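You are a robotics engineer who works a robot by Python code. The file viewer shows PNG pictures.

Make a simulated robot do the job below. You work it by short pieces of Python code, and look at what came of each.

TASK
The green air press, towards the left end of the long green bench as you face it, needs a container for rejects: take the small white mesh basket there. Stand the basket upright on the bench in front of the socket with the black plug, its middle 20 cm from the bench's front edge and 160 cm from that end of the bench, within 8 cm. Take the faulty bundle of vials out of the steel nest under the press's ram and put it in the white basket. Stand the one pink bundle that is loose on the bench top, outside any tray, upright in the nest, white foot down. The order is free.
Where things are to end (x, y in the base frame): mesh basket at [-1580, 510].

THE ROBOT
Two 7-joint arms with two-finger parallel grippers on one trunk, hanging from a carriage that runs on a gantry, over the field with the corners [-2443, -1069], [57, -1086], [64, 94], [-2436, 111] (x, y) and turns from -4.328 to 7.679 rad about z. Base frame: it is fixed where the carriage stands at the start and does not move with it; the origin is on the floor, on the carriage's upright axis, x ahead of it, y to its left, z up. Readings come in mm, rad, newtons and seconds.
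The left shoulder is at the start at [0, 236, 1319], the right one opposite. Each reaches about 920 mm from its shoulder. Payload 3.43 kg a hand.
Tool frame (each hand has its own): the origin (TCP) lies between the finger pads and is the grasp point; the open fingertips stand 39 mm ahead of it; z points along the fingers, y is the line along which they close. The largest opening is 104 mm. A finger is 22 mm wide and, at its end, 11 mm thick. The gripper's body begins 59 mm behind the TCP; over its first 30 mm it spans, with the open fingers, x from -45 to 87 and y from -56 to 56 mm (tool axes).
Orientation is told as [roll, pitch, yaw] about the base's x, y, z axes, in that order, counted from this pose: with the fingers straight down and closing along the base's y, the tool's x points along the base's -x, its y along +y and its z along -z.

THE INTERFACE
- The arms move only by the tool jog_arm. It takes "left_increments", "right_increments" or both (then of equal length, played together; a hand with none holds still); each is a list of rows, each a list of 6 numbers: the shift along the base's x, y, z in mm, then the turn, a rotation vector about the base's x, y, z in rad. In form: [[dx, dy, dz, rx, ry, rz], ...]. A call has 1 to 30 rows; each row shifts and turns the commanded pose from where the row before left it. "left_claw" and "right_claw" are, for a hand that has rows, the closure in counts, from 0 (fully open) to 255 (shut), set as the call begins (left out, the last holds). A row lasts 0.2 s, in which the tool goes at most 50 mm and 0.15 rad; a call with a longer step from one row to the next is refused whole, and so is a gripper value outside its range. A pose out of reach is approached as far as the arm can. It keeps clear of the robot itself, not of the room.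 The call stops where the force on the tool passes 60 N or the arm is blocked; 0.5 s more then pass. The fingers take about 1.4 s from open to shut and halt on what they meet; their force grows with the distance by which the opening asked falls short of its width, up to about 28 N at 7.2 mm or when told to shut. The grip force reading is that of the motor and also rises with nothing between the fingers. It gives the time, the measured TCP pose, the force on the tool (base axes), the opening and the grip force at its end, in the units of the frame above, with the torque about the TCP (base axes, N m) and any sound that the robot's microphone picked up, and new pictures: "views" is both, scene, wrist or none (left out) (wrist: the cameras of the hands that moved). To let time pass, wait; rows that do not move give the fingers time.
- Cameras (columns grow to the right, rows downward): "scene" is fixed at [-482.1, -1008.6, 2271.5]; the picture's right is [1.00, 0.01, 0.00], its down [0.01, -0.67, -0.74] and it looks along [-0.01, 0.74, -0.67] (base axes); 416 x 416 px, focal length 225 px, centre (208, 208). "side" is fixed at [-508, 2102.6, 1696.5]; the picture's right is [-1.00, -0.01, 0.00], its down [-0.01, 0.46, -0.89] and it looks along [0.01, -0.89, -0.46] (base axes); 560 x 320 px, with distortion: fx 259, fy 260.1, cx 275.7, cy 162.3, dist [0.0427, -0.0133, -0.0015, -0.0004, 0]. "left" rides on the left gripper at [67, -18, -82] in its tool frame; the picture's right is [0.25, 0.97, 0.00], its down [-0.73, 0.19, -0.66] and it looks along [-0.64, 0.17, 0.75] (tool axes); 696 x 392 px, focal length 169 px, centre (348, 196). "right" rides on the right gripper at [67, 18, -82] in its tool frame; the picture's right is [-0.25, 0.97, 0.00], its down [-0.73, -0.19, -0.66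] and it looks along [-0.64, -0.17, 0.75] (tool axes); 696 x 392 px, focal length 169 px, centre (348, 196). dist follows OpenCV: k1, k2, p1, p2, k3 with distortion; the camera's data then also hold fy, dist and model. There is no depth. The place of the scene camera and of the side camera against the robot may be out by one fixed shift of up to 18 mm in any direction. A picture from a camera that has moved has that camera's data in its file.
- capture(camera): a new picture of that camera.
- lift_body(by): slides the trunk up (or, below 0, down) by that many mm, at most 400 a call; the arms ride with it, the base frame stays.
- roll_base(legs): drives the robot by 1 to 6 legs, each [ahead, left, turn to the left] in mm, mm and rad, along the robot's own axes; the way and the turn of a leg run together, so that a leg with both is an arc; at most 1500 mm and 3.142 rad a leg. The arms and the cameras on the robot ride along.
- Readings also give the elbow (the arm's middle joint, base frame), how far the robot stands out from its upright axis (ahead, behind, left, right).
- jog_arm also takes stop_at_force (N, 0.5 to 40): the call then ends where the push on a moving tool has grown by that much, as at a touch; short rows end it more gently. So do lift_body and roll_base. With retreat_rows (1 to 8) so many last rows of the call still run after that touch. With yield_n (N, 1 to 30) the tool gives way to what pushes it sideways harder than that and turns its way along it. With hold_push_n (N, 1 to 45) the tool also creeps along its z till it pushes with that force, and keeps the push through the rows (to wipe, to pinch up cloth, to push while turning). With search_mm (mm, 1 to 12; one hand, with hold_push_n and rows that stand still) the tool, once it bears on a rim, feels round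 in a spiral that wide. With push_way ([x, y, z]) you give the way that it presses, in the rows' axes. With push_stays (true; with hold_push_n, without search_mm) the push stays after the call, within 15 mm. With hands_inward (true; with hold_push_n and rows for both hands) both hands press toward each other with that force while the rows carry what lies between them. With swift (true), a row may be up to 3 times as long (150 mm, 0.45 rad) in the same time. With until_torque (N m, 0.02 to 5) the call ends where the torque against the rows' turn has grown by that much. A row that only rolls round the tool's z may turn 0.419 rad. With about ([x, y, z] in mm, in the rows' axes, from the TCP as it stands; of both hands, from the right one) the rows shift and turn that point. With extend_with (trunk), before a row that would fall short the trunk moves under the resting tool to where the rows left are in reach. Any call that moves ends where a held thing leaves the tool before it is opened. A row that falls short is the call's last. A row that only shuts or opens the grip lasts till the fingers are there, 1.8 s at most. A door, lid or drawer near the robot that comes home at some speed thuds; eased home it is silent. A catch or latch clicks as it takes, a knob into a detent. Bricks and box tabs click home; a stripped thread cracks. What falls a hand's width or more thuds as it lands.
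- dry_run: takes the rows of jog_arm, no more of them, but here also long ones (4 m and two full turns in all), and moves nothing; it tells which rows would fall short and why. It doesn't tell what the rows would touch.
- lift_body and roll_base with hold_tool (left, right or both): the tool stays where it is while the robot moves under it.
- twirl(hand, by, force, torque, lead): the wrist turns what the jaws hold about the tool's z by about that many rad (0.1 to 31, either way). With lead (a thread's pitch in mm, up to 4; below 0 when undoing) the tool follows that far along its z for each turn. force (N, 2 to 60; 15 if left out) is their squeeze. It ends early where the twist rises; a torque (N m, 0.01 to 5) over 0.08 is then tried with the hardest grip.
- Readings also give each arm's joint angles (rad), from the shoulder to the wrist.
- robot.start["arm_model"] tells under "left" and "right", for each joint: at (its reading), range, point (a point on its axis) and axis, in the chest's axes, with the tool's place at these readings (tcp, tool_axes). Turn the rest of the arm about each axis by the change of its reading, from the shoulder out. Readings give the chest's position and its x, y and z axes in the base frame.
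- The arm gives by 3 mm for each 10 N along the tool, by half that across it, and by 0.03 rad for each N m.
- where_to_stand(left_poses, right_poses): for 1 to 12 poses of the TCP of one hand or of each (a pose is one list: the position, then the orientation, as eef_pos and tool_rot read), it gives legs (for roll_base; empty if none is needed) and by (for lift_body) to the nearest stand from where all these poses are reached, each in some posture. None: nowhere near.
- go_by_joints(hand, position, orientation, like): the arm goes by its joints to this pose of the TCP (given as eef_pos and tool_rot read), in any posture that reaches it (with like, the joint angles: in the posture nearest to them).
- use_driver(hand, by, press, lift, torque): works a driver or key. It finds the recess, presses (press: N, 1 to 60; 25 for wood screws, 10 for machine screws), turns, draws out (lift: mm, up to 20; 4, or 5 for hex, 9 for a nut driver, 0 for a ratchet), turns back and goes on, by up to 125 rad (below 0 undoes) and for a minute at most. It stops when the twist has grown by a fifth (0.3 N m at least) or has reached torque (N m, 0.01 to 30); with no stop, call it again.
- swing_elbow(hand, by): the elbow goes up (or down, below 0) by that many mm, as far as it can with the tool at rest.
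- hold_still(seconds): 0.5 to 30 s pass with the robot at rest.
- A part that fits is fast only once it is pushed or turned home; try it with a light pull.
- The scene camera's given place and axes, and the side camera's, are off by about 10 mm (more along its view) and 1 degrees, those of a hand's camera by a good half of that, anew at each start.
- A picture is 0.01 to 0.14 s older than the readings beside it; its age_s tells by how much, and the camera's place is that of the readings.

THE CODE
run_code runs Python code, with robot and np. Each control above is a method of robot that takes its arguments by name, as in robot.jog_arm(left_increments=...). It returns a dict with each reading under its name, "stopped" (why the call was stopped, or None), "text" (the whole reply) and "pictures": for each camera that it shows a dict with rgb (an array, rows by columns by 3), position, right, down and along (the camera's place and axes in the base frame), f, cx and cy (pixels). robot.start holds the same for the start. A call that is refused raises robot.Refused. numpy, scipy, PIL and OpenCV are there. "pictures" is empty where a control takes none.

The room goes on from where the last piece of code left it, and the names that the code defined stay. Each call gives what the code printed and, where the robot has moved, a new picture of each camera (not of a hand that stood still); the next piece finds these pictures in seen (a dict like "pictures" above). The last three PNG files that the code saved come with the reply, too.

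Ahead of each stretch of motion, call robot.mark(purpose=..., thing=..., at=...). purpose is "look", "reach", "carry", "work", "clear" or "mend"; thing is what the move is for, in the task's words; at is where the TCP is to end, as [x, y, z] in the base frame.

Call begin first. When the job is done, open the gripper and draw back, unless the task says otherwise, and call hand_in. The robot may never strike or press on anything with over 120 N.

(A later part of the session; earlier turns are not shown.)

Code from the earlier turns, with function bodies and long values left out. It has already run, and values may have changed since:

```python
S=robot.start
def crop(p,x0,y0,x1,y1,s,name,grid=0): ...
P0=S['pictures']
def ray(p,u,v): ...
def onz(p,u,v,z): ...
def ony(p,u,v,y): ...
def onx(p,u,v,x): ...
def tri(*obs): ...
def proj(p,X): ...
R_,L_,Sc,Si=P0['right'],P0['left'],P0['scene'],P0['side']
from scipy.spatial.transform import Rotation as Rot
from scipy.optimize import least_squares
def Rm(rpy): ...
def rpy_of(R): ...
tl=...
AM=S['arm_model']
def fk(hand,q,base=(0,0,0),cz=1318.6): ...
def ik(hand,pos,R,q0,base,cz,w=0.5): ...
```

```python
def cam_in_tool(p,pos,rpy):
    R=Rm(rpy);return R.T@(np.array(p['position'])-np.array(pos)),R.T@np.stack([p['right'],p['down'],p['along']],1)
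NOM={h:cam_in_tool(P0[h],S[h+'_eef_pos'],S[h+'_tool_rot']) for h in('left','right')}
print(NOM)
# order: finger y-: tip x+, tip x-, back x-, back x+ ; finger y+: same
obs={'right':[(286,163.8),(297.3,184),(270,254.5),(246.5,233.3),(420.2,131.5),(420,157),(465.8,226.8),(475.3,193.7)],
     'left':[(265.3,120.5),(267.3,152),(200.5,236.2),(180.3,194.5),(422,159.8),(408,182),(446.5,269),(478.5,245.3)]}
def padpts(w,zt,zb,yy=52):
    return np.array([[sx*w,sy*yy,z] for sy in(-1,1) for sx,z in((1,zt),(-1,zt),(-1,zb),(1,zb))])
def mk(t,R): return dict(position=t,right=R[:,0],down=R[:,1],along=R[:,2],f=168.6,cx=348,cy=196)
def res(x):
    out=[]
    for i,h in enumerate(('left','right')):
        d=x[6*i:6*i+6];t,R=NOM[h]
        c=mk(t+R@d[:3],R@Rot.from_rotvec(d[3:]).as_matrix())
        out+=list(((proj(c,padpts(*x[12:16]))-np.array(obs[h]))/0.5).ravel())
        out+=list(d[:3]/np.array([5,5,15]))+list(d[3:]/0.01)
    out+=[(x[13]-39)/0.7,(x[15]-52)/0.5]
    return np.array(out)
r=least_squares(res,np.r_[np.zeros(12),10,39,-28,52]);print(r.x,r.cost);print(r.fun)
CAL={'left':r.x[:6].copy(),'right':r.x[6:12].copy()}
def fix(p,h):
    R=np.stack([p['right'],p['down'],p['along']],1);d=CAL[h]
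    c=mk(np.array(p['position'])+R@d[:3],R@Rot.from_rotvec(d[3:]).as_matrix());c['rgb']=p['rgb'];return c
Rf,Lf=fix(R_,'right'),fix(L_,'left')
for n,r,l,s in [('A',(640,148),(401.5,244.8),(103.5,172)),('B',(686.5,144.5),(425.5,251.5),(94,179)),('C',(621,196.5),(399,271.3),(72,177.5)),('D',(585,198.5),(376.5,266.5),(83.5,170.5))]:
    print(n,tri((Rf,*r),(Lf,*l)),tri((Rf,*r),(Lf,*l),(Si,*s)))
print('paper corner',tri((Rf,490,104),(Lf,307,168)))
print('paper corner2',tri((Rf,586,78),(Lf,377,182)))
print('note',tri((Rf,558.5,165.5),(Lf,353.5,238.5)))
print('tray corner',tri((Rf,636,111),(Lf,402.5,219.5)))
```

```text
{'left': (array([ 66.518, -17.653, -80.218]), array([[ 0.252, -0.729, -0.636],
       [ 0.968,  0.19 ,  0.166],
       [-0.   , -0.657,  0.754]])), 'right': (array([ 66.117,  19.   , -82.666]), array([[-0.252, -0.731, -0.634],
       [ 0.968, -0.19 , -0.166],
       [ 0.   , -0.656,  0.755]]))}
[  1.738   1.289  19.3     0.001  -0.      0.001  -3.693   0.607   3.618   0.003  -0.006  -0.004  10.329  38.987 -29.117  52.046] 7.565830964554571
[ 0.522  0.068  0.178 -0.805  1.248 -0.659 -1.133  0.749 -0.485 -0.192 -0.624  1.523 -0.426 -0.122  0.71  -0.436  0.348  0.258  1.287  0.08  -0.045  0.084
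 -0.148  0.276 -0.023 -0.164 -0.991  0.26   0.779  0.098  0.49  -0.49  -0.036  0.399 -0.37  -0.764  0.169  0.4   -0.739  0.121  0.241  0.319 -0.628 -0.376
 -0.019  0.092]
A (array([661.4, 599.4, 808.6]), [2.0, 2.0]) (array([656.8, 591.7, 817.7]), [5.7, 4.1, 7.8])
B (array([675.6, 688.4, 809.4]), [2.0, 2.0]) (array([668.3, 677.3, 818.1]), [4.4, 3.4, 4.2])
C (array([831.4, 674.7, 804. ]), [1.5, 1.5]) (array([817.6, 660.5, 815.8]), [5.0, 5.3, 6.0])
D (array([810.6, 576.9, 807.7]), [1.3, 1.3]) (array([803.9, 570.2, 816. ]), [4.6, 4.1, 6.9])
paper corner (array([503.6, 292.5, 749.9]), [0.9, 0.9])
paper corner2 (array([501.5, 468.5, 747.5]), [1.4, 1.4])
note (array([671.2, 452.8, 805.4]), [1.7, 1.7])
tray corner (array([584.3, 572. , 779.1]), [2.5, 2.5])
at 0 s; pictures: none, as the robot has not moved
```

```python
def Rz(a): return Rot.from_euler('z',a).as_matrix()
def Rx(a): return Rot.from_euler('x',a).as_matrix()
def Ry(a): return Rot.from_euler('y',a).as_matrix()
D0=np.diag([-1,1,-1.])
def Rfront(tilt,yaw=0):  # fingers toward +y (turned by yaw), tilt below level, camera up
    t=np.radians(tilt);z=np.array([0,np.cos(t),-np.sin(t)]);x=np.array([0,np.sin(t),np.cos(t)])
    return Rz(np.radians(yaw))@np.stack([x,np.cross(z,x),z],1)
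def Rbask(yaw,slope,lean): return Rz(yaw)@Rx(np.radians(slope))@Ry(-np.radians(lean))@D0
def sim(hand,q,ways,base,cz,n=12):
    p,R,_=fk(hand,q,base,cz)
    for name,p1,R1 in ways:
        rv=Rot.from_matrix(R1@R.T).as_rotvec();e=0
        for s in np.linspace(0,1,n+1)[1:]:
            q,err=ik(hand,p+(np.array(p1)-p)*s,Rot.from_rotvec(rv*s).as_matrix()@R,q,base,cz);e=max(e,err)
        p,R=np.array(p1,float),R1;pts=fk(hand,q,base,cz)[2]
        print(f'{name:8s}',q.round(2),'err',round(e,1),'elbow',pts[3].round(),'wrist',pts[5].round())
    return q
q=np.array(S['left_joint angles'])
for low,lean in((150,20),(200,15)):
    print('low',low)
    Rb=Rbask(-0.14,10,lean)
    q1=sim('left',q,[('pre',[700,575,890+low],Rb)],(60,88,0),1318.6)
    q1=sim('left',q1,[('grasp',[730,585,820],Rb),('lift',[715,580,930],Rb),('carry',[460,420,930],Rbask(-0.5,10,lean))],(60,88,0),1318.6-low)
    for base in [(-1550,-230,0.785),(-1650,-280,0.785)]:
        print(base)
        sim('left',q1,[('place',[-1580,458,820],Rbask(0,10,lean)),('up',[-1600,440,920],Rbask(0,10,lean)),('pren',[-1900,340,900],Rfront(15)),('nest',[-1920,550,850],Rfront(15)),('out',[-1915,420,920],Rfront(15)),('over',[-1580,480,900],Rfront(80)),('in',[-1580,510,800],Rfront(85)),('over',[-1580,480,900],Rfront(80)),('prep',[-1798,330,820],Rfront(15)),('pink',[-1798,410,800],Rfront(15))],base,1318.6-low)
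for uv in [(397,231.3),(418.5,238),(377,252.5)]: print(onz(Lf,*uv,750))
for uv in [(645,138.5),(573,186)]: print(onz(Rf,*uv,750))
```

```text
low 150
pre      [0.38 0.52 0.59 0.83 2.57 1.88 1.99] err 0.0 elbow [ 284.  414. 1139.] wrist [ 622.  551. 1239.]
grasp    [0.38 0.67 0.39 0.67 2.69 1.6  2.11] err 0.0 elbow [302. 420. 996.] wrist [ 652.  561. 1019.]
lift     [0.38 0.63 0.59 0.75 2.55 1.92 1.97] err 0.0 elbow [ 302.  421. 1018.] wrist [ 637.  556. 1129.]
carry    [ 0.31 -0.59  1.11  1.75  2.33  2.46  1.43] err 0.0 elbow [ 82. 331. 913.] wrist [ 379.  424. 1129.]
(-1550, -230, 0.785)
place    [ 0.66 -0.08  0.84  1.18  2.74  2.13  1.02] err 0.0 elbow [-1700.    62.   916.] wrist [-1653.   423.  1019.]
up       [ 0.69 -0.12  1.07  1.2   2.53  2.48  0.82] err 0.0 elbow [-1704.    70.   945.] wrist [-1673.   405.  1119.]
pren     [ 1.13 -0.38 -0.2   2.57  2.86  0.88 -0.3 ] err 80.0 elbow [-1677.  -176.   863.] wrist [-1797.   164.   978.]
nest     [ 1.06  0.21 -0.23  1.87  2.86  0.67 -0.16] err 78.3 elbow [-1735.     2.   848.] wrist [-1835.   361.   915.]
out      [ 1.14 -0.05 -0.23  2.4   2.86  1.11 -0.43] err 72.2 elbow [-1711.   -78.   841.] wrist [-1828.   241.  1009.]
over     [ 0.52  0.65 -0.2   1.78  1.81  2.85 -1.05] err 55.6 elbow [-1664.   133.   911.] wrist [-1580.   443.  1111.]
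in       [ 0.54  0.71 -0.29  1.52  2.24  2.35 -0.64] err 0.0 elbow [-1667.   137.   914.] wrist [-1580.   491.  1014.]
over     [ 0.52  0.65 -0.2   1.77  1.81  2.85 -1.05] err 0.0 elbow [-1664.   133.   911.] wrist [-1580.   443.  1111.]
prep     [ 0.92 -0.49 -0.45  2.54  2.86  0.32  0.08] err 40.3 elbow [-1693.  -247.   901.] wrist [-1742.   127.   872.]
pink     [ 0.9  -0.22 -0.45  2.32  2.86  0.39  0.04] err 40.0 elbow [-1705.  -169.   861.] wrist [-1748.   207.   853.]
(-1650, -280, 0.785)
place    [0.49 0.24 0.68 0.95 2.79 1.95 1.25] err 0.0 elbow [-1762.    68.   943.] wrist [-1653.   423.  1019.]
up       [0.52 0.19 0.88 1.01 2.61 2.28 1.09] err 0.0 elbow [-1766.    71.   966.] wrist [-1673.   405.  1119.]
pren     [ 0.91 -0.34 -0.23  2.51  2.86  0.77 -0.17] err 37.6 elbow [-1803.  -222.   860.] wrist [-1849.   140.   962.]
nest     [ 0.91  0.28 -0.23  1.76  2.86  0.6  -0.08] err 37.3 elbow [-1827.   -24.   854.] wrist [-1872.   348.   908.]
out      [ 0.94 -0.04 -0.23  2.33  2.86  0.93 -0.26] err 37.1 elbow [-1815.  -125.   841.] wrist [-1867.   220.   987.]
over     [ 0.38  0.9  -0.23  1.41  2.12  2.46 -0.58] err 22.6 elbow [-1717.   122.   964.] wrist [-1580.   443.  1111.]
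in       [ 0.41  1.03 -0.32  1.04  2.42  2.04 -0.32] err 0.0 elbow [-1718.   140.   986.] wrist [-1580.   491.  1014.]
over     [ 0.38  0.9  -0.23  1.4   2.12  2.46 -0.58] err 0.0 elbow [-1717.   122.   964.] wrist [-1580.   443.  1111.]
prep     [ 0.71 -0.38 -0.36  2.41  2.82  0.43  0.11] err 0.0 elbow [-1828.  -254.   874.] wrist [-1798.   123.   876.]
pink     [ 0.72 -0.08 -0.45  2.22  2.86  0.44  0.06] err 0.5 elbow [-1821.  -175.   849.] wrist [-1797.   203.   855.]
low 200
pre      [0.37 0.64 0.62 0.73 2.42 2.07 1.91] err 0.0 elbow [ 305.  418. 1175.] wrist [ 640.  547. 1294.]
grasp    [0.37 0.78 0.4  0.61 2.56 1.79 2.06] err 0.0 elbow [319. 423. 977.] wrist [ 670.  557. 1024.]
lift     [0.37 0.78 0.59 0.63 2.41 2.09 1.89] err 0.0 elbow [ 321.  424. 1009.] wrist [ 655.  552. 1134.]
carry    [ 0.27 -0.63  1.44  1.52  2.04  2.72  1.23] err 0.0 elbow [105. 336. 903.] wrist [ 394.  415. 1134.]
(-1550, -230, 0.785)
place    [ 0.62 -0.09  1.02  1.1   2.56  2.27  0.97] err 0.0 elbow [-1694.    72.   891.] wrist [-1636.   422.  1024.]
up       [ 0.66 -0.12  1.31  1.01  2.32  2.62  0.73] err 0.0 elbow [-1698.    80.   933.] wrist [-1656.   404.  1124.]
pren     [ 1.18 -0.33 -0.02  2.57  2.86  1.25 -0.52] err 75.3 elbow [-1689.  -131.   801.] wrist [-1813.   168.   997.]
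nest     [ 1.07  0.26 -0.23  1.97  2.86  0.9  -0.29] err 73.4 elbow [-1740.    18.   802.] wrist [-1840.   361.   925.]
out      [ 1.18  0.07 -0.23  2.47  2.86  1.37 -0.57] err 65.6 elbow [-1725.   -42.   792.] wrist [-1842.   239.  1017.]
over     [ 0.52  0.29  0.73  1.21  1.79  2.86 -1.06] err 47.8 elbow [-1664.   133.   910.] wrist [-1580.   443.  1111.]
in       [ 0.54  0.46  0.35  1.2   2.15  2.49 -0.74] err 0.0 elbow [-1666.   145.   889.] wrist [-1580.   491.  1014.]
over     [ 0.52  0.28  0.74  1.2   1.81  2.85 -1.05] err 0.0 elbow [-1664.   133.   911.] wrist [-1580.   443.  1111.]
prep     [ 0.92 -1.15  0.7   2.08  2.86  0.35  0.06] err 40.5 elbow [-1693.  -247.   891.] wrist [-1742.   128.   872.]
pink     [ 0.91 -1.15  1.19  1.52  2.86  0.27  0.11] err 40.1 elbow [-1704.  -166.   893.] wrist [-1749.   207.   850.]
(-1650, -280, 0.785)
place    [0.46 0.26 0.82 0.87 2.62 2.1  1.21] err 0.0 elbow [-1752.    78.   919.] wrist [-1636.   422.  1024.]
up       [0.48 0.24 1.04 0.86 2.42 2.42 1.01] err 0.0 elbow [-1756.    82.   952.] wrist [-1656.   404.  1124.]
pren     [ 0.94 -0.3  -0.14  2.57  2.86  1.   -0.3 ] err 34.4 elbow [-1804.  -196.   802.] wrist [-1855.   141.   967.]
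nest     [ 0.91  0.31 -0.23  1.87  2.86  0.78 -0.18] err 35.3 elbow [-1829.   -12.   807.] wrist [-1875.   348.   913.]
out      [ 0.96  0.05 -0.23  2.4   2.86  1.13 -0.37] err 35.1 elbow [-1819.   -98.   791.] wrist [-1875.   220.   990.]
over     [ 0.38  0.98 -0.25  1.43  1.95  2.66 -0.75] err 16.6 elbow [-1711.   135.   933.] wrist [-1580.   443.  1111.]
in       [ 0.41  1.06 -0.32  1.12  2.32  2.22 -0.42] err 0.0 elbow [-1716.   145.   944.] wrist [-1580.   491.  1014.]
over     [ 0.38  0.98 -0.24  1.43  1.95  2.66 -0.75] err 0.0 elbow [-1711.   135.   933.] wrist [-1580.   443.  1111.]
prep     [ 0.71 -0.37 -0.35  2.54  2.83  0.59  0.01] err 0.0 elbow [-1828.  -251.   822.] wrist [-1798.   123.   876.]
pink     [ 0.72 -0.17 -0.24  2.24  2.86  0.61 -0.03] err 0.5 elbow [-1820.  -170.   796.] wrist [-1797.   203.   856.]
[675.111 605.848 750.   ]
[691.135 694.638 750.   ]
[815.65  589.148 750.   ]
[683.758 682.746 750.   ]
[814.822 598.084 750.   ]
at 0 s; pictures: none, as the robot has not moved
```

```python
from scipy.spatial.transform import Slerp
from scipy.interpolate import PchipInterpolator
ST={'r':S}
def keep(r,show=True):
    ST['r']=r
    if show:
        print('stopped:',r['stopped'])
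        for k in ('left_eef_pos','left_tool_rot','left_wrist_force','left_moment','left_opening','left_grip_force','left_joint angles','left_elbow','right_eef_pos','robot x, y, heading','chest position'):
            print(' ',k,r.get(k))
        for k in r:
            if k not in S and k not in('pictures',): print(' ',k,r[k])
    return r
def pose(h='left'):
    r=ST['r'];return np.array(r[h+'_eef_pos'],float),Rm(r[h+'_tool_rot'])
def rows_for(ways,h='left',v=40,w=0.12,ease=True,nmin=2):
    p,R=pose(h);ps=[p]+[np.array(a,float) for a,_ in ways];Rs=[R]
    for _,b in ways: Rs.append(Rs[-1] if b is None else b)
    T=[0]
    for i in range(1,len(ps)):
        T.append(T[-1]+max(np.linalg.norm(ps[i]-ps[i-1])/v,Rot.from_matrix(Rs[i]@Rs[i-1].T).magnitude()/w,1e-3))
    n=max(nmin,int(np.ceil(T[-1]))+(2 if ease else 0))
    sp=np.ones(n)
    if ease and n>=5: sp[[0,-1]]=.35;sp[[1,-2]]=.75
    elif ease and n>=3: sp[[0,-1]]=.55
    t=np.r_[0,np.cumsum(sp)]/sp.sum()*T[-1];t[-1]=T[-1];t=np.minimum(t,T[-1])
    P=PchipInterpolator(T,np.array(ps))(t);Q=Slerp(T,Rot.from_matrix(np.array(Rs)))(t)
    return [[float(a) for a in np.r_[P[i+1]-P[i],(Q[i+1]*Q[i].inv()).as_rotvec()]] for i in range(n)]
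def move(ways,h='left',claw=None,v=40,w=0.12,ease=True,nmin=2,**kw):
    a={h+'_increments':rows_for(ways,h,v,w,ease,nmin)}
    if claw is not None: a[h+'_claw']=int(claw)
    return keep(robot.jog_arm(**a,**kw))
def dry(ways,h='left',**k): print(robot.dry_run(**{h+'_increments':rows_for(ways,h,**k)})['text'])
def claw_of(mm): return int(round(255*(1-mm/104)))
def snap(c='left'):
    r=robot.capture(camera=c);p=r['pictures'][c]
    return fix(p,c) if c in CAL else p
Rb=Rbask(-0.14,8,18)
robot.mark(purpose='reach',thing='small white mesh basket',at=[733,585,820])
keep(robot.roll_base(legs=[[59,87,0]]))
dry([([705,573,1045],Rb)])
```

```text
stopped: None
  left_eef_pos [387.7, 431.7, 1026.3]
  left_tool_rot [0.001, 0.0, 0.001]
  left_wrist_force [0.2, 0.1, -0.2]
  left_moment [0.04, 0.03, 0.0]
  left_opening 104.0
  left_grip_force 0.0
  left_joint angles [0.323, -0.864, 1.433, 1.491, 1.847, 2.861, 1.525]
  left_elbow [57.2, 320.9, 1096.0]
  right_eef_pos [463.2, 87.3, 1084.9]
  robot x, y, heading [60.9, 86.9, -0.0]
  chest position [59.6, 86.7, 1317.9]
every row is in reach
at 2 s; pictures: scene, right, left, side
```

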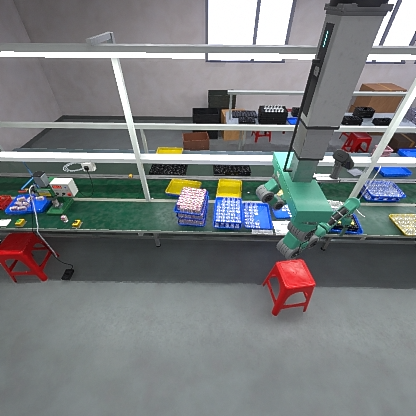

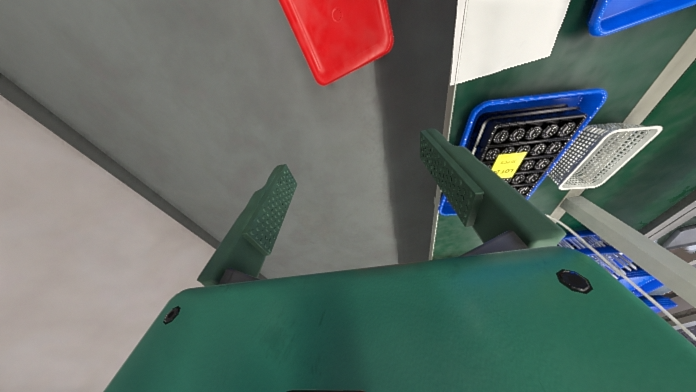

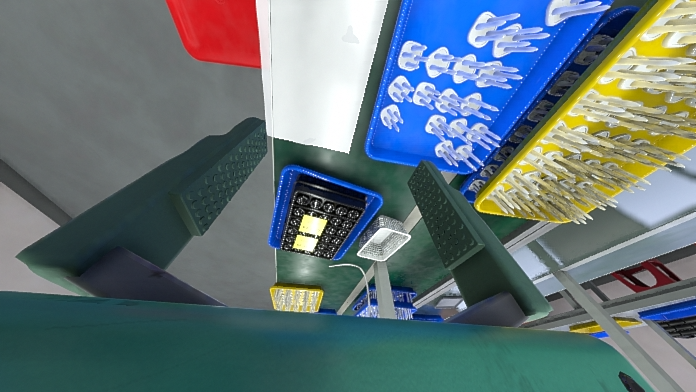

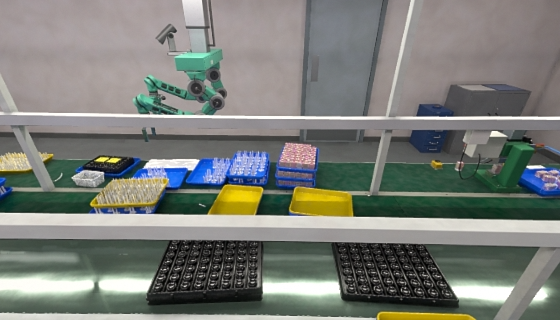

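```python
L1,R1=fix(seen['left'],'left'),fix(seen['right'],'right')
r=move([([708,574,1045],Rb)],claw=claw_of(46),v=45,views='wrist')
L2=fix(r['pictures']['left'],'left')
keep(robot.lift_body(by=-150))
```

```text
stopped: None
  left_eef_pos [710.3, 576.3, 1044.8]
  left_tool_rot [0.145, -0.307, -0.182]
  left_wrist_force [-0.6, -0.6, 0.8]
  left_moment [0.0, -0.03, 0.03]
  left_opening 45.8
  left_grip_force 0.1
  left_joint angles [0.382, 0.609, 0.62, 0.661, 2.576, 1.885, 2.002]
  left_elbow [297.1, 417.2, 1166.8]
  right_eef_pos [463.3, 87.8, 1084.7]
  robot x, y, heading [61.1, 87.2, -0.0]
  chest position [60.3, 87.6, 1318.3]
  left joints allow a turn about the tool's z of [5.061, -1.047]
stopped: None
  left_eef_pos [710.5, 575.2, 896.3]
  left_tool_rot [0.148, -0.311, -0.183]
  left_wrist_force [0.2, -0.2, 0.0]
  left_moment [0.01, -0.01, -0.01]
  left_opening 45.8
  left_grip_force 0.1
  left_joint angles [0.382, 0.609, 0.595, 0.688, 2.576, 1.885, 2.004]
  left_elbow [295.7, 418.6, 1016.8]
  right_eef_pos [463.3, 86.7, 934.2]
  robot x, y, heading [61.1, 87.2, -0.0]
  chest position [60.4, 87.4, 1170.7]
at 6 s; pictures: scene, right, left, side
```

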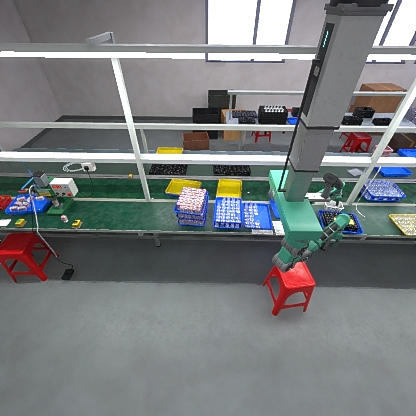

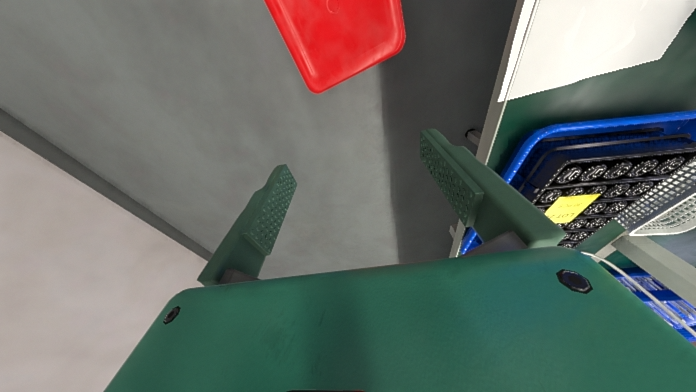

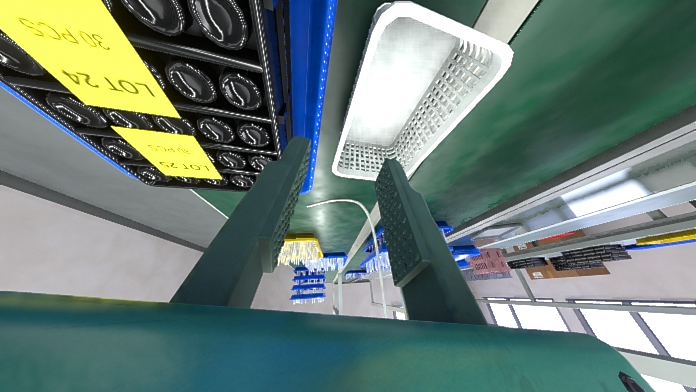

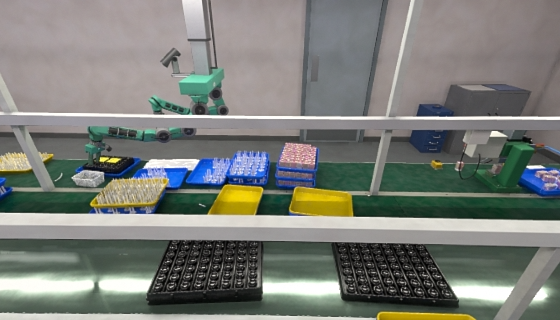

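```python
L3=fix(seen['left'],'left')
crop(L3,310,0,530,200,5,'a.png',10)
c=proj(L2,[740,635,810])[0];print(c)
crop(L2,int(c[0])-70,int(c[1])-70,int(c[0])+70,int(c[1])+70,7,'b.png',10)
crop(R1,540,105,680,205,8,'c.png',10)
```

```text
[376.842  59.48 ]
at 6 s; pictures: a.png, b.png, c.png
```

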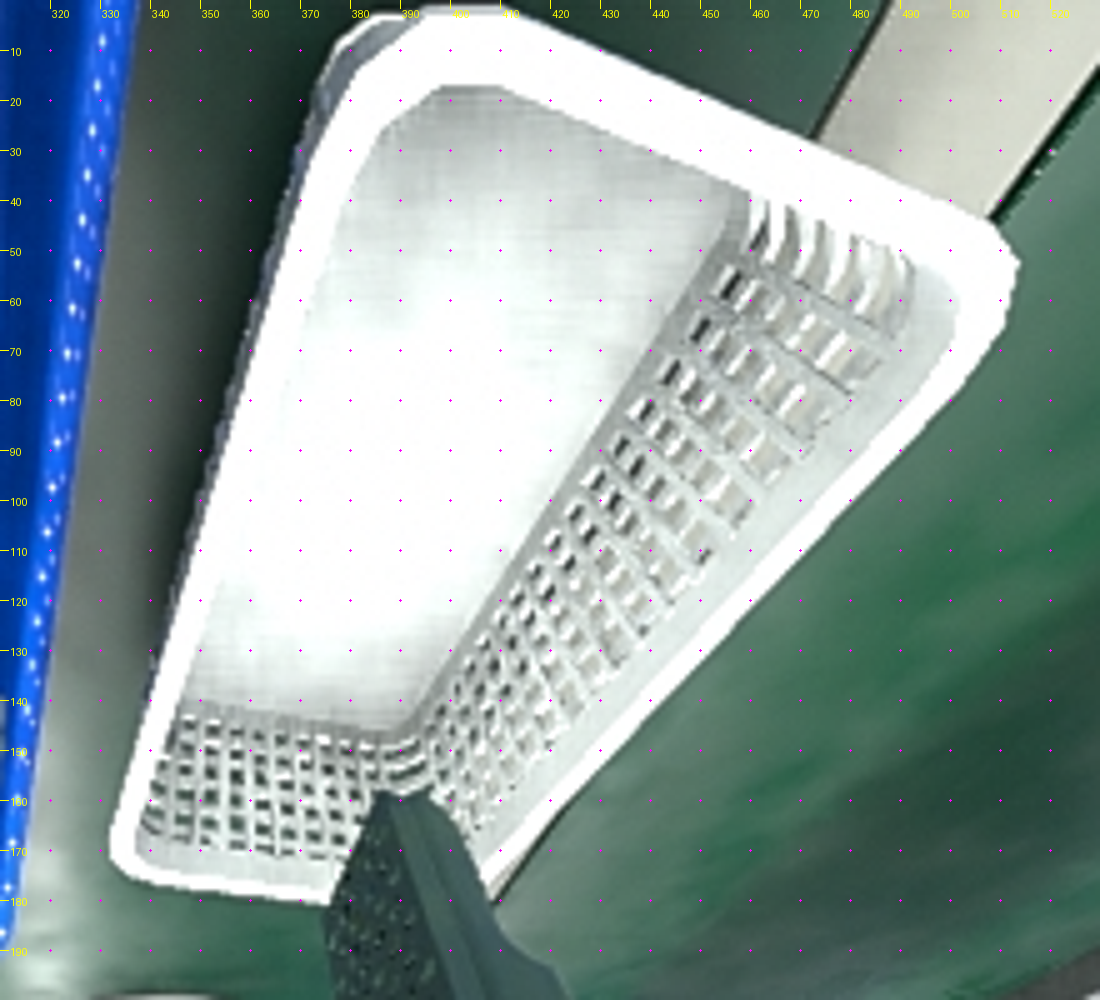

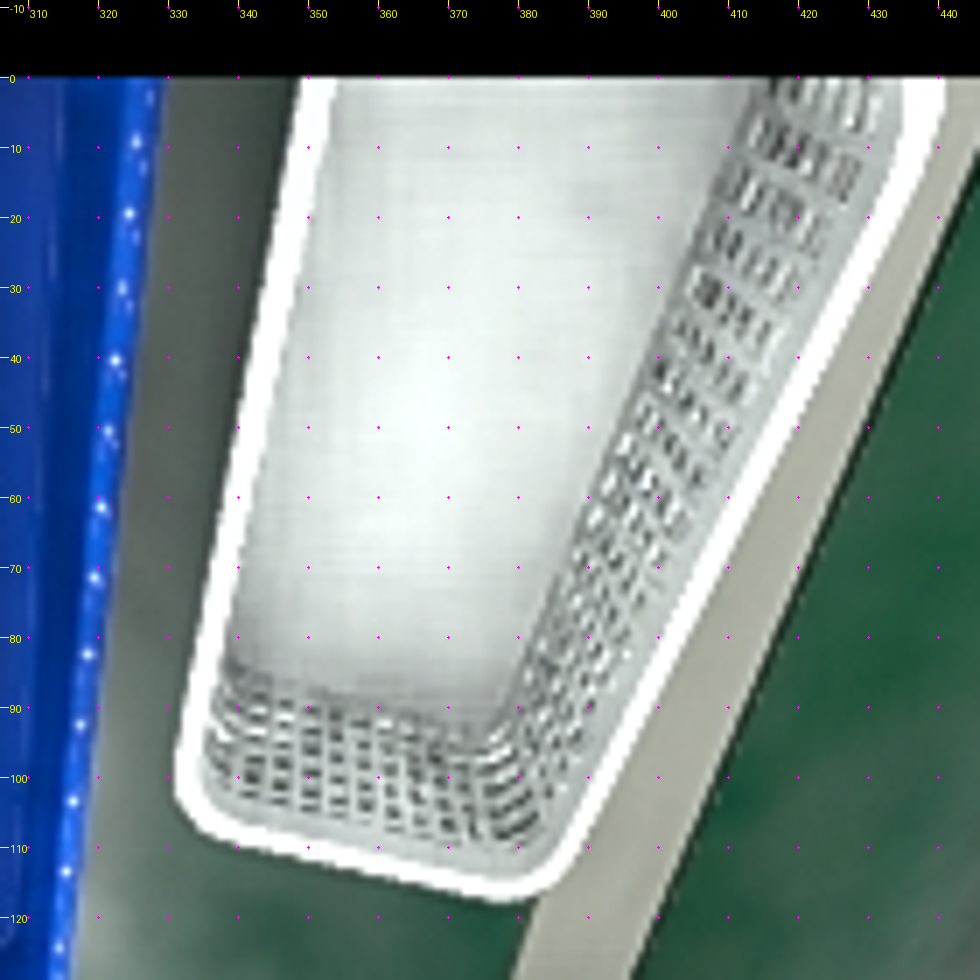

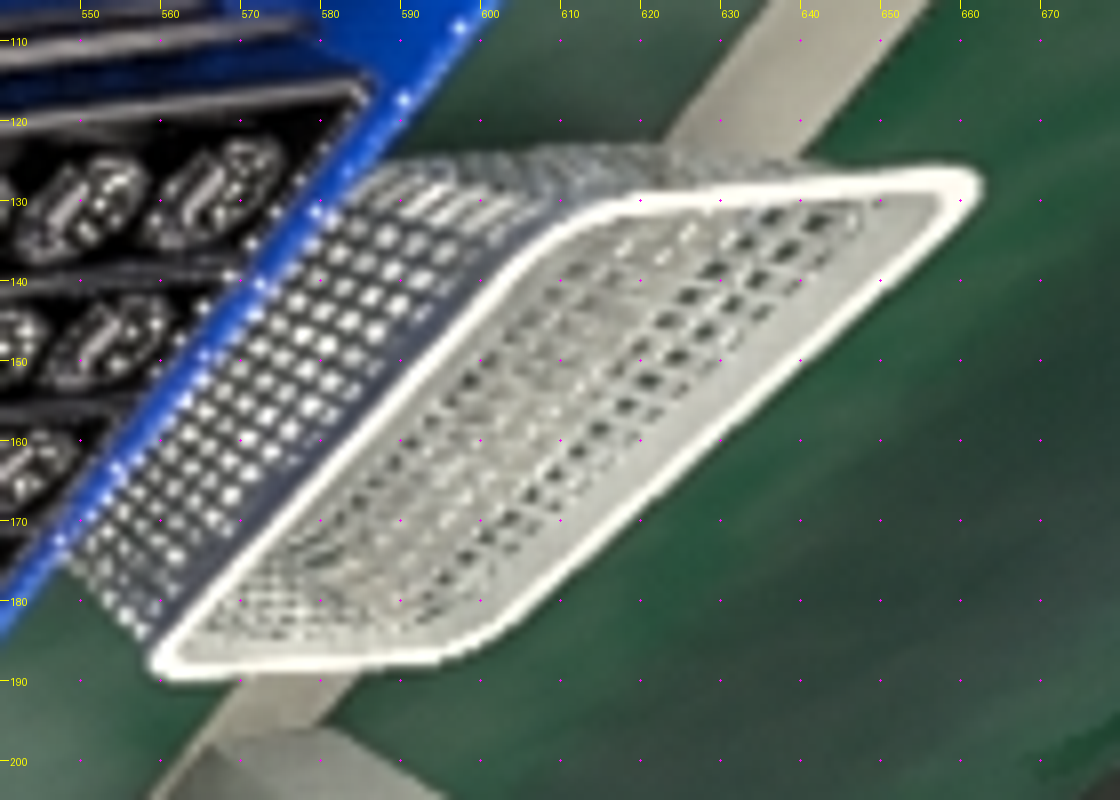

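```python
E=[(L3,'y-',[(368,40),(350,101),(334,156)]),(L3,'y+',[(496,82),(450,130),(412,173)]),(L3,'x-',[(425,7.5),(470,27.5),(500,41)]),(L3,'x+',[(345,177.5),(372,180.6)]),
   (L2,'y-',[(348.5,2),(340,48),(332,90)]),(L2,'y+',[(436,20),(412,65),(392,104)]),(L2,'x+',[(342,110),(370,116.5)]),
   (R1,'y-',[(600,140),(580,162.5),(562,183)]),(R1,'y+',[(655,137.5),(630,160),(610,177.5)]),(R1,'x-',[(622,129),(650,126.5)]),(R1,'x+',[(568,189.8),(590,188.5)])]
def resb(x,E):
    o=[]
    for c,s,uvs in E:
        for uv in uvs:
            X=Rz(-x[3])@(onz(c,*uv,x[2])-x[:3]);i=0 if s[0]=='x' else 1
            o.append(X[i]-(1 if s[1]=='+' else -1)*x[4+i]/2)
    return np.array(o)
for EE in (E,E[:8]):
    r=least_squares(resb,[740,635,810,-.14,165,110],args=(EE,));print(r.x,r.fun.round(1))
xb=r.x
for uv in [(420,92),(400,128),(365,141),(380,144)]: print('floor edge',Rz(-xb[3])@(onz(L3,*uv,753)-xb[:3]))
for uv in [(366,78),(345,140)]: print('inner rim',Rz(-xb[3])@(onz(L3,*uv,xb[2])-xb[:3]))
for uv in [(372.5,17),(352,88),(341,130)]: print('outer bottom',Rz(-xb[3])@(onz(L3,*uv,751)-xb[:3]))
for uv in [(330,55),(322,115)]: print('tray rim',Rz(-xb[3])@(onz(L3,*uv,780)-xb[:3]))
```

```text
[747.164 635.582 804.923  -0.159 165.236 109.511] [ 0.9  0.4 -0.1  1.   0.1  3.4 -0.8 -0.6 -0.4  2.3  2.5  0.8  0.6 -0.   0.4 -1.1 -1.6 -2.1 -1.2 -1.8 -1.1  0.3 -0.2 -0.2 -1.6  0.9  0.8 -1.1 -0.5]
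[746.891 635.595 805.234  -0.158 165.928 109.807] [ 1.1  0.6 -0.   0.6 -0.3  2.8 -0.3 -0.   0.3  1.8  2.1  1.   0.7  0.   0.2 -1.4 -2.  -2.4 -1.4 -2.  -1.3 -0.1]
floor edge [-19.591  31.825 -52.234]
floor edge [ 28.93   34.652 -52.234]
floor edge [ 60.714  -4.862 -52.234]
floor edge [ 61.474  19.544 -52.234]
inner rim [-40.794 -47.343   0.   ]
inner rim [ 20.075 -48.215   0.   ]
outer bottom [-61.651 -42.966 -54.234]
outer bottom [ -5.039 -43.84  -54.234]
outer bottom [ 50.959 -43.205 -54.234]
tray rim [-39.072 -74.136 -25.234]
tray rim [ 14.188 -73.467 -25.234]
at 6 s; pictures: none, as the robot has not moved
```

```python
Cb=np.array([747,635.6,806.]);yb=-0.159
Rb=Rbask(yb,8,18)
rim=Cb+Rz(yb)@np.array([-2,-51.2,0])
G=rim-Rb[:,2]*15
print(G)
robot.mark(purpose='reach',thing='small white mesh basket',at=[float(a) for a in G])
move([(G-Rb[:,2]*38,Rb),(G,Rb)],claw=claw_of(24),v=16)
```

```text
[732.028 584.136 820.127]
stopped: None
  left_eef_pos [732.0, 583.8, 819.7]
  left_tool_rot [0.144, -0.313, -0.208]
  left_wrist_force [-0.2, 0.3, 0.1]
  left_moment [-0.03, -0.01, -0.03]
  left_opening 23.6
  left_grip_force 0.1
  left_joint angles [0.384, 0.738, 0.377, 0.572, 2.714, 1.611, 2.089]
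  left_elbow [313.1, 427.8, 1014.9]
  right_eef_pos [463.3, 86.8, 933.8]
  robot x, y, heading [61.1, 87.2, -0.0]
  chest position [60.4, 87.4, 1170.6]
  left joints allow a turn about the tool's z of [5.061, -0.873]
at 8 s; pictures: scene, left, side
```

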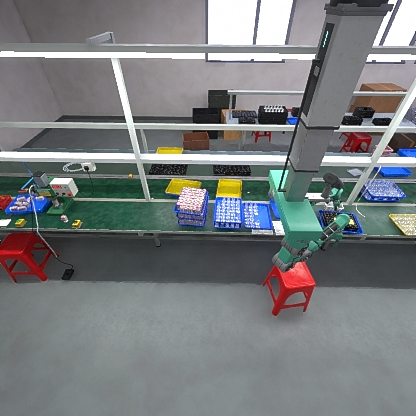

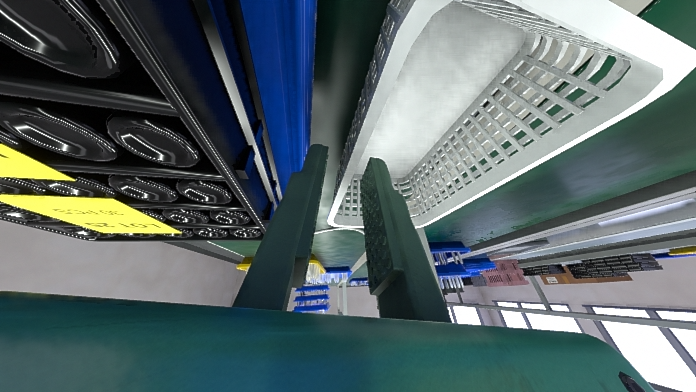

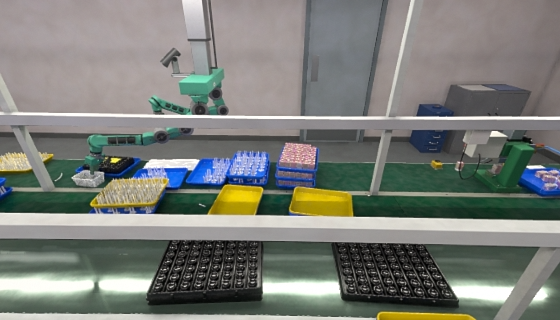

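```python
L4=fix(seen['left'],'left')
E4=[(L4,'y+',[(660,97.5),(550,156),(430,221)]),(L4,'y-',[(397,40),(368,117),(335,203)])]
r=least_squares(resb,xb,args=(E[:4]+E4,));print(r.x,r.fun.round(1))
p,R=pose();x=r.x
print('rim in tool',R.T@(x[:3]+Rz(x[3])@np.array([-2,-x[5]/2+3.3,0])-p))
keep(robot.jog_arm(left_increments=[[0]*6],left_claw=255))
```

```text
[746.526 635.755 807.178  -0.171 165.655 107.071] [-1.6 -1.6 -1.4 -0.9 -1.2  2.8  0.1 -0.  -0.1  0.1 -0.1  1.6 -0.  -2.2  1.2  1.5  1.9]
rim in tool [ 0.653  1.665 13.327]
stopped: None
  left_eef_pos [732.1, 583.6, 819.5]
  left_tool_rot [0.143, -0.314, -0.208]
  left_wrist_force [-0.4, -0.6, 0.2]
  left_moment [-0.03, 0.02, 0.01]
  left_opening 3.1
  left_grip_force 25.0
  left_joint angles [0.384, 0.74, 0.377, 0.571, 2.714, 1.609, 2.089]
  left_elbow [313.1, 427.8, 1014.9]
  right_eef_pos [463.3, 86.7, 933.7]
  robot x, y, heading [61.1, 87.2, -0.0]
  chest position [60.4, 87.4, 1170.6]
  left_mean force [0.16, 0.12, 0.2]
  right_mean force [0.08, -0.21, 0.18]
  left joints allow a turn about the tool's z of [5.061, -0.873]
at 10 s; pictures: scene, left, side
```

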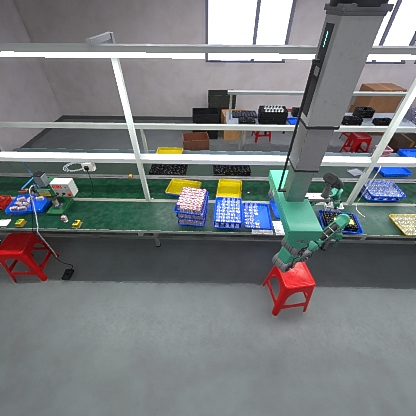

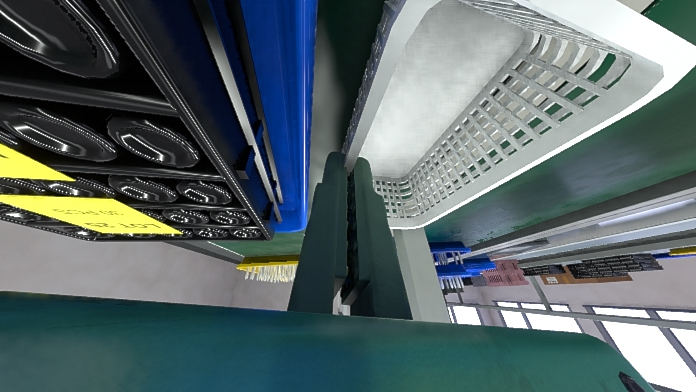

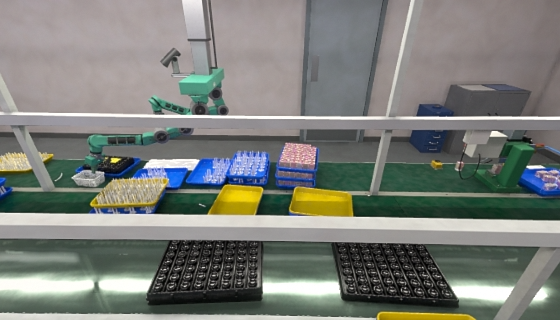

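```python
L5=fix(seen['left'],'left');pG,RG=pose()
robot.mark(purpose='carry',thing='small white mesh basket',at=[-1583,457,820])
Rc=Rz(-0.54)@RG
ways=[(pG+[-4,3,45],RG),(pG+[-25,-8,100],RG),([510,392,950],Rc)]
dry(ways)
move(ways,v=36)
```

```text
every row is in reach
stopped: None
  left_eef_pos [509.8, 393.2, 952.5]
  left_tool_rot [0.146, -0.31, -0.75]
  left_wrist_force [0.3, -0.3, -1.0]
  left_moment [-0.02, -0.01, 0.02]
  left_opening 3.1
  left_grip_force 24.2
  left_joint angles [0.232, -0.422, 1.248, 1.442, 2.283, 2.574, 1.237]
  left_elbow [136.2, 342.9, 941.6]
  right_eef_pos [463.4, 86.8, 933.7]
  robot x, y, heading [61.1, 87.2, -0.0]
  chest position [60.5, 87.5, 1170.6]
  left joints allow a turn about the tool's z of [4.363, -1.92]
at 13 s; pictures: scene, left, side
```

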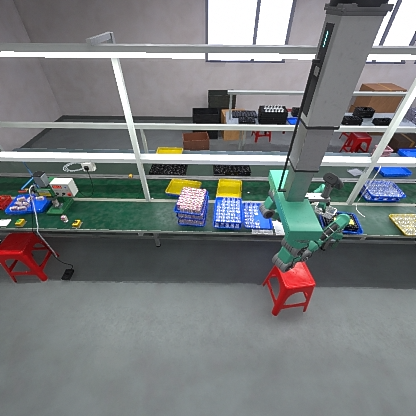

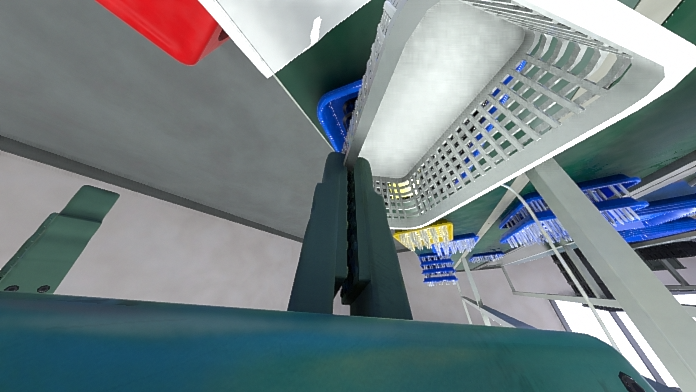

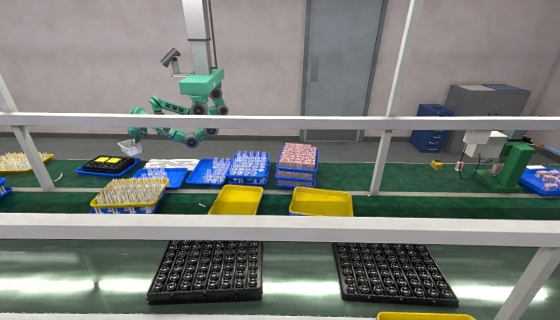

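```python
def avg(c,n=6):
    ps=[snap(c) for _ in range(n)];p=dict(ps[-1]);p['rgb']=np.mean([q['rgb'].astype(float) for q in ps],0).round().astype(np.uint8);return p
ScA,SiA=avg('scene'),avg('side')
crop(ScA,0,160,110,290,8,'a.png',10)
crop(ScA,30,168,90,232,16,'b.png',5)
crop(SiA,445,125,545,200,12,'c.png',5)
```

```text
at 13 s; pictures: a.png, b.png, c.png
```

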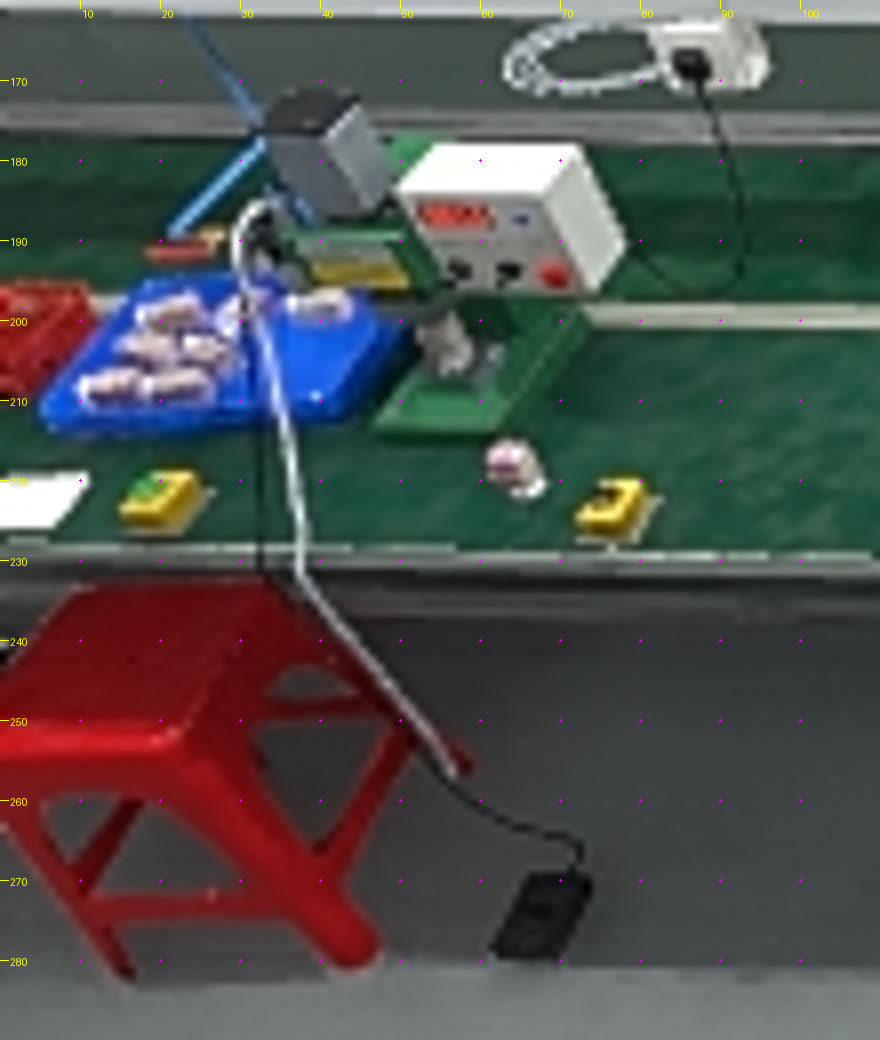

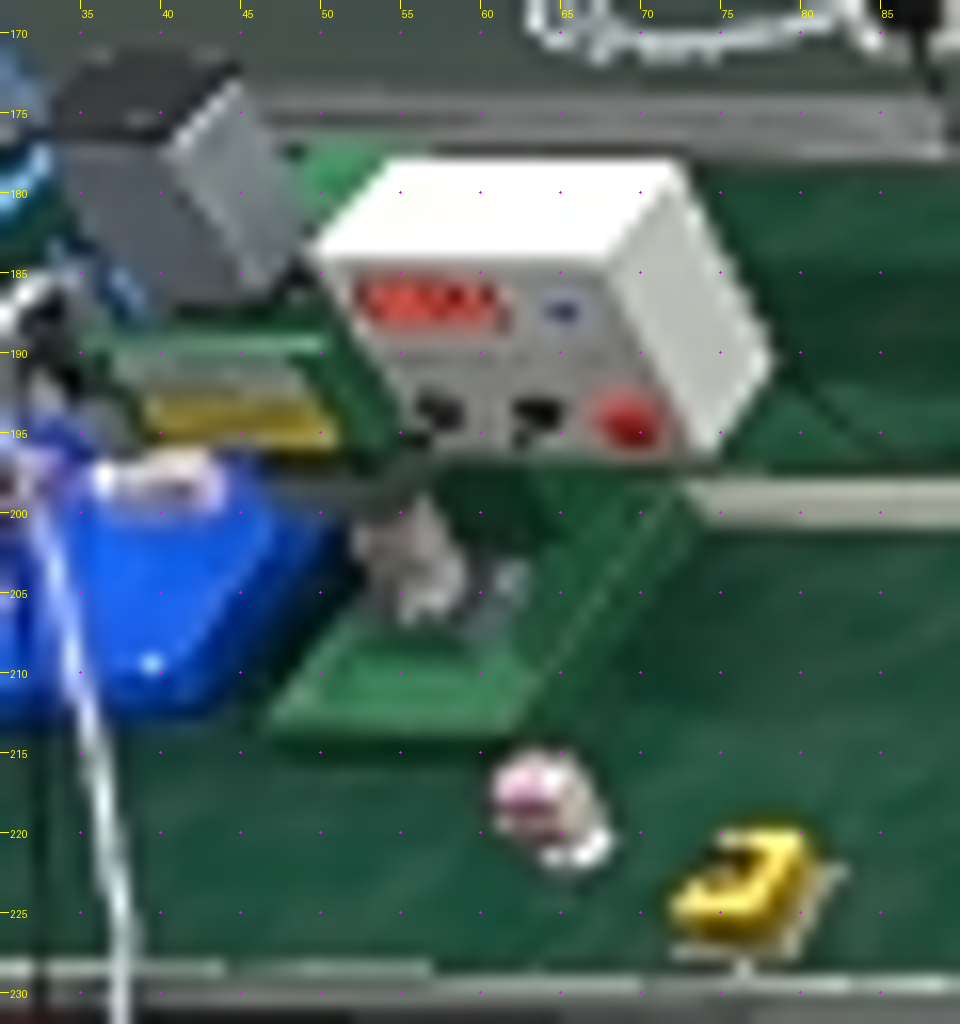

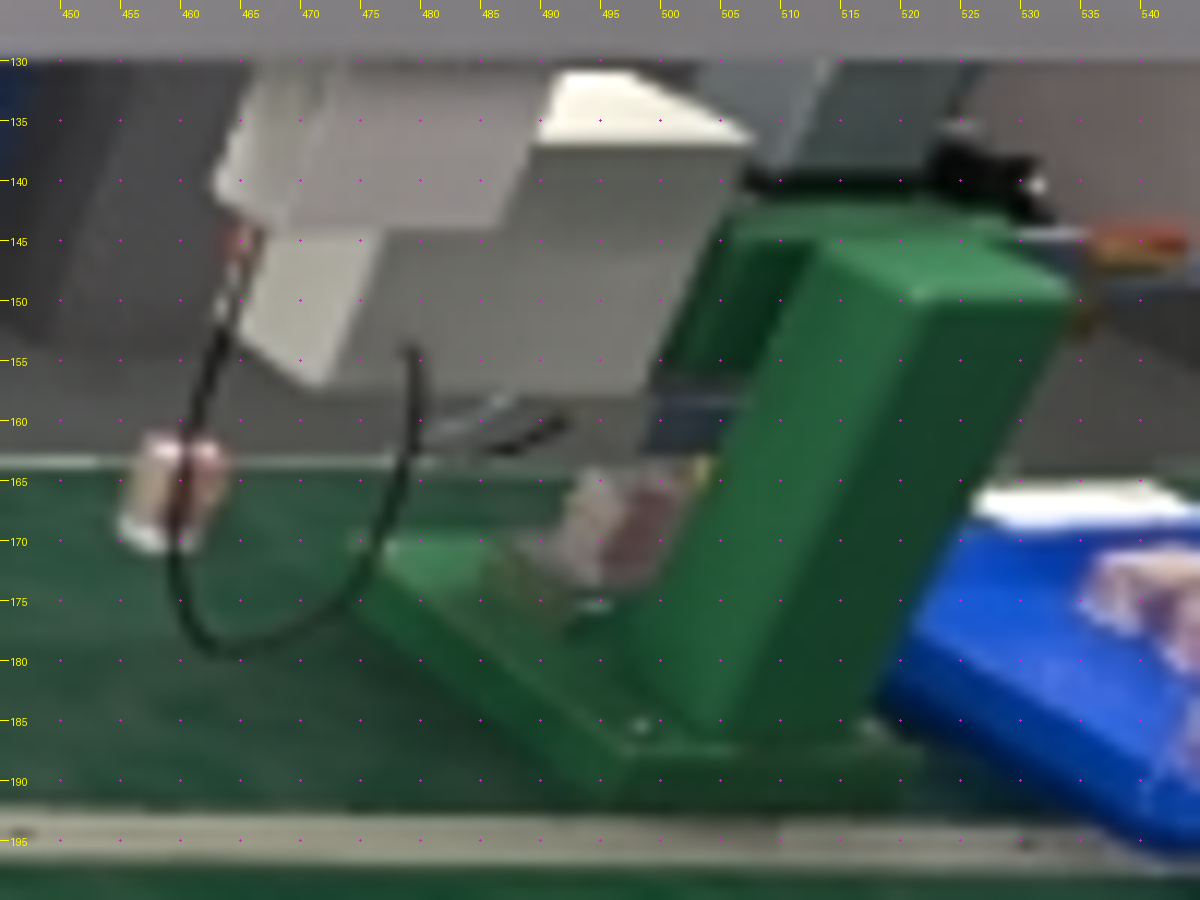

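```python
def adj(p,d):
    R=np.stack([p['right'],p['down'],p['along']],1);R2=R@Rot.from_rotvec(d[3:]).as_matrix()
    q=dict(p);q.update(position=np.array(p['position'])+R@d[:3],right=R2[:,0],down=R2[:,1],along=R2[:,2]);return q
bc=lambda a,b: Cb+Rz(yb)@np.array([a*76,b*48,0])
known_si=[(bc(-1,-1),(103.5,172)),(bc(1,1),(72,177.5)),(bc(1,-1),(83.5,170.5)),([503.6,292.5,750],(149,159.3)),([585,573,779],(123,174))]
known_sc=[(bc(-1,1),(324.3,200.5)),(bc(1,1),(339.5,201.7)),(bc(1,-1),(343,206.5))]
pairs={'btn':((76.3,221.8),(437.3,161)),'pinktop':((63.3,217),(460.5,162.3)),'pinkfoot':((66,220.7),(458,169.7)),'base_fr':((61.8,213.6),(475,170)),'base_br':((72.3,197.7),(497.5,187.5)),
 'box_bbr':((78.3,190.5),(472,157.5)),'box_bfr':((74,196.7),(463.5,152.5)),'box_tbl':((54.3,177.8),(508,137)),'box_tfl':((49.3,184),(497,131)),'post':((148,200),(374,194)),'post0':((348,204),(48,190))}
def resc(x):
    a,b=adj(Sc,x[:6]),adj(Si,x[6:]);o=[]
    for X,uv in known_si:o+=list((proj(b,X)[0]-uv)/.8)
    for X,uv in known_sc:o+=list((proj(a,X)[0]-uv)/.8)
    for c,uvs in ((a,[(20,228.4),(75,229.5),(120,230.5),(385,235.3)]),(b,[(450,163.4),(55,158.6)])):
        for uv in uvs:
            X=onz(c,*uv,750);o.append((X[1]-(312-.0068*(X[0]+1580)))/6)
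    for k,(u,v) in pairs.items():
        o1,d1=ray(a,*u);o2,d2=ray(b,*v);n=np.cross(d1,d2);o.append((o2-o1)@n/np.linalg.norm(n)/6)
        if k in('pinkfoot','post','post0'):
            o+=list((onz(a,*u,752)-onz(b,*v,752))[:2]/12)
    return np.r_[o,x[:3]/[15,15,25],x[3:6]/.017,x[6:9]/[15,15,25],x[9:]/.017]
r=least_squares(resc,np.zeros(12),x_scale=[10,10,10,.01,.01,.01]*2);print(r.x,r.cost)
xc=r.x;Sc2,Si2=adj(Sc,xc[:6]),adj(Si,xc[6:])
for k,(u,v) in pairs.items(): print(k,tri((Sc2,*u),(Si2,*v)))
print('nest bundle',tri((Sc2,54.5,201),(Si2,498,164.5)),tri((Sc2,57,205),(Si2,495,172.5)))
print('base fl',onz(Sc2,46.5,213.3,790))
print('hose',tri((Sc2,37.5,226),(Si2,480,161.7)),ony(Sc2,37.8,231,295),tri((Sc2,32,186),(Si2,525,135.5)))
print('head front top',ony(Sc2,36,189.5,510),ony(Sc2,49.5,189.5,510),'bottom',ony(Sc2,53,197,510))
print('ram bottom',ony(Si2,498,162.7,570),onx(Si2,501,162.7,-1915))
```

```text
[ -1.13    6.955 -20.69   -0.009   0.005  -0.008  -3.948   2.566  -2.167  -0.005  -0.001  -0.003] 22.378091103978
btn (array([-1673.9,   366.2,   795.9]), [0.9, 0.9])
pinktop (array([-1807.5,   411.4,   809.8]), [1.2, 1.2])
pinkfoot (array([-1807.2,   417. ,   753.5]), [0.9, 0.9])
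base_fr (array([-1868.4,   482. ,   785.5]), [3.7, 3.7])
base_br (array([-1863.1,   703.9,   790.1]), [1.3, 1.3])
box_bbr (array([-1705. ,   620.4,   953.5]), [0.6, 0.6])
box_bfr (array([-1708.7,   535.4,   947.8]), [0.6, 0.6])
box_tbl (array([-1864.8,   620.8,  1092.7]), [2.2, 2.2])
box_tfl (array([-1863.6,   530.3,  1093.8]), [0.3, 0.3])
post (array([-1107.7,   732.2,   748.5]), [0.8, 0.8])
post0 (array([962. , 718.9, 743.7]), [2.7, 2.7])
nest bundle (array([-1934.9,   559.4,   872.7]), [1.3, 1.3]) (array([-1936.9,   563.6,   816.3]), [0.6, 0.6])
base fl [-2003.9     475.478   790.   ]
hose (array([-2012.6,   327.8,   773.7]), [0.8, 0.8]) [-2007.057   295.      744.315] (array([-2034.9,   538.1,  1065.5]), [2.5, 2.5])
head front top [-1991.122   510.     1046.895] [-1872.062   510.     1048.848] bottom [-1880.846   510.      963.18 ]
ram bottom [-1920.922   570.      892.355] [-1915.      596.189   906.186]
at 13 s; pictures: none, as the robot has not moved
```

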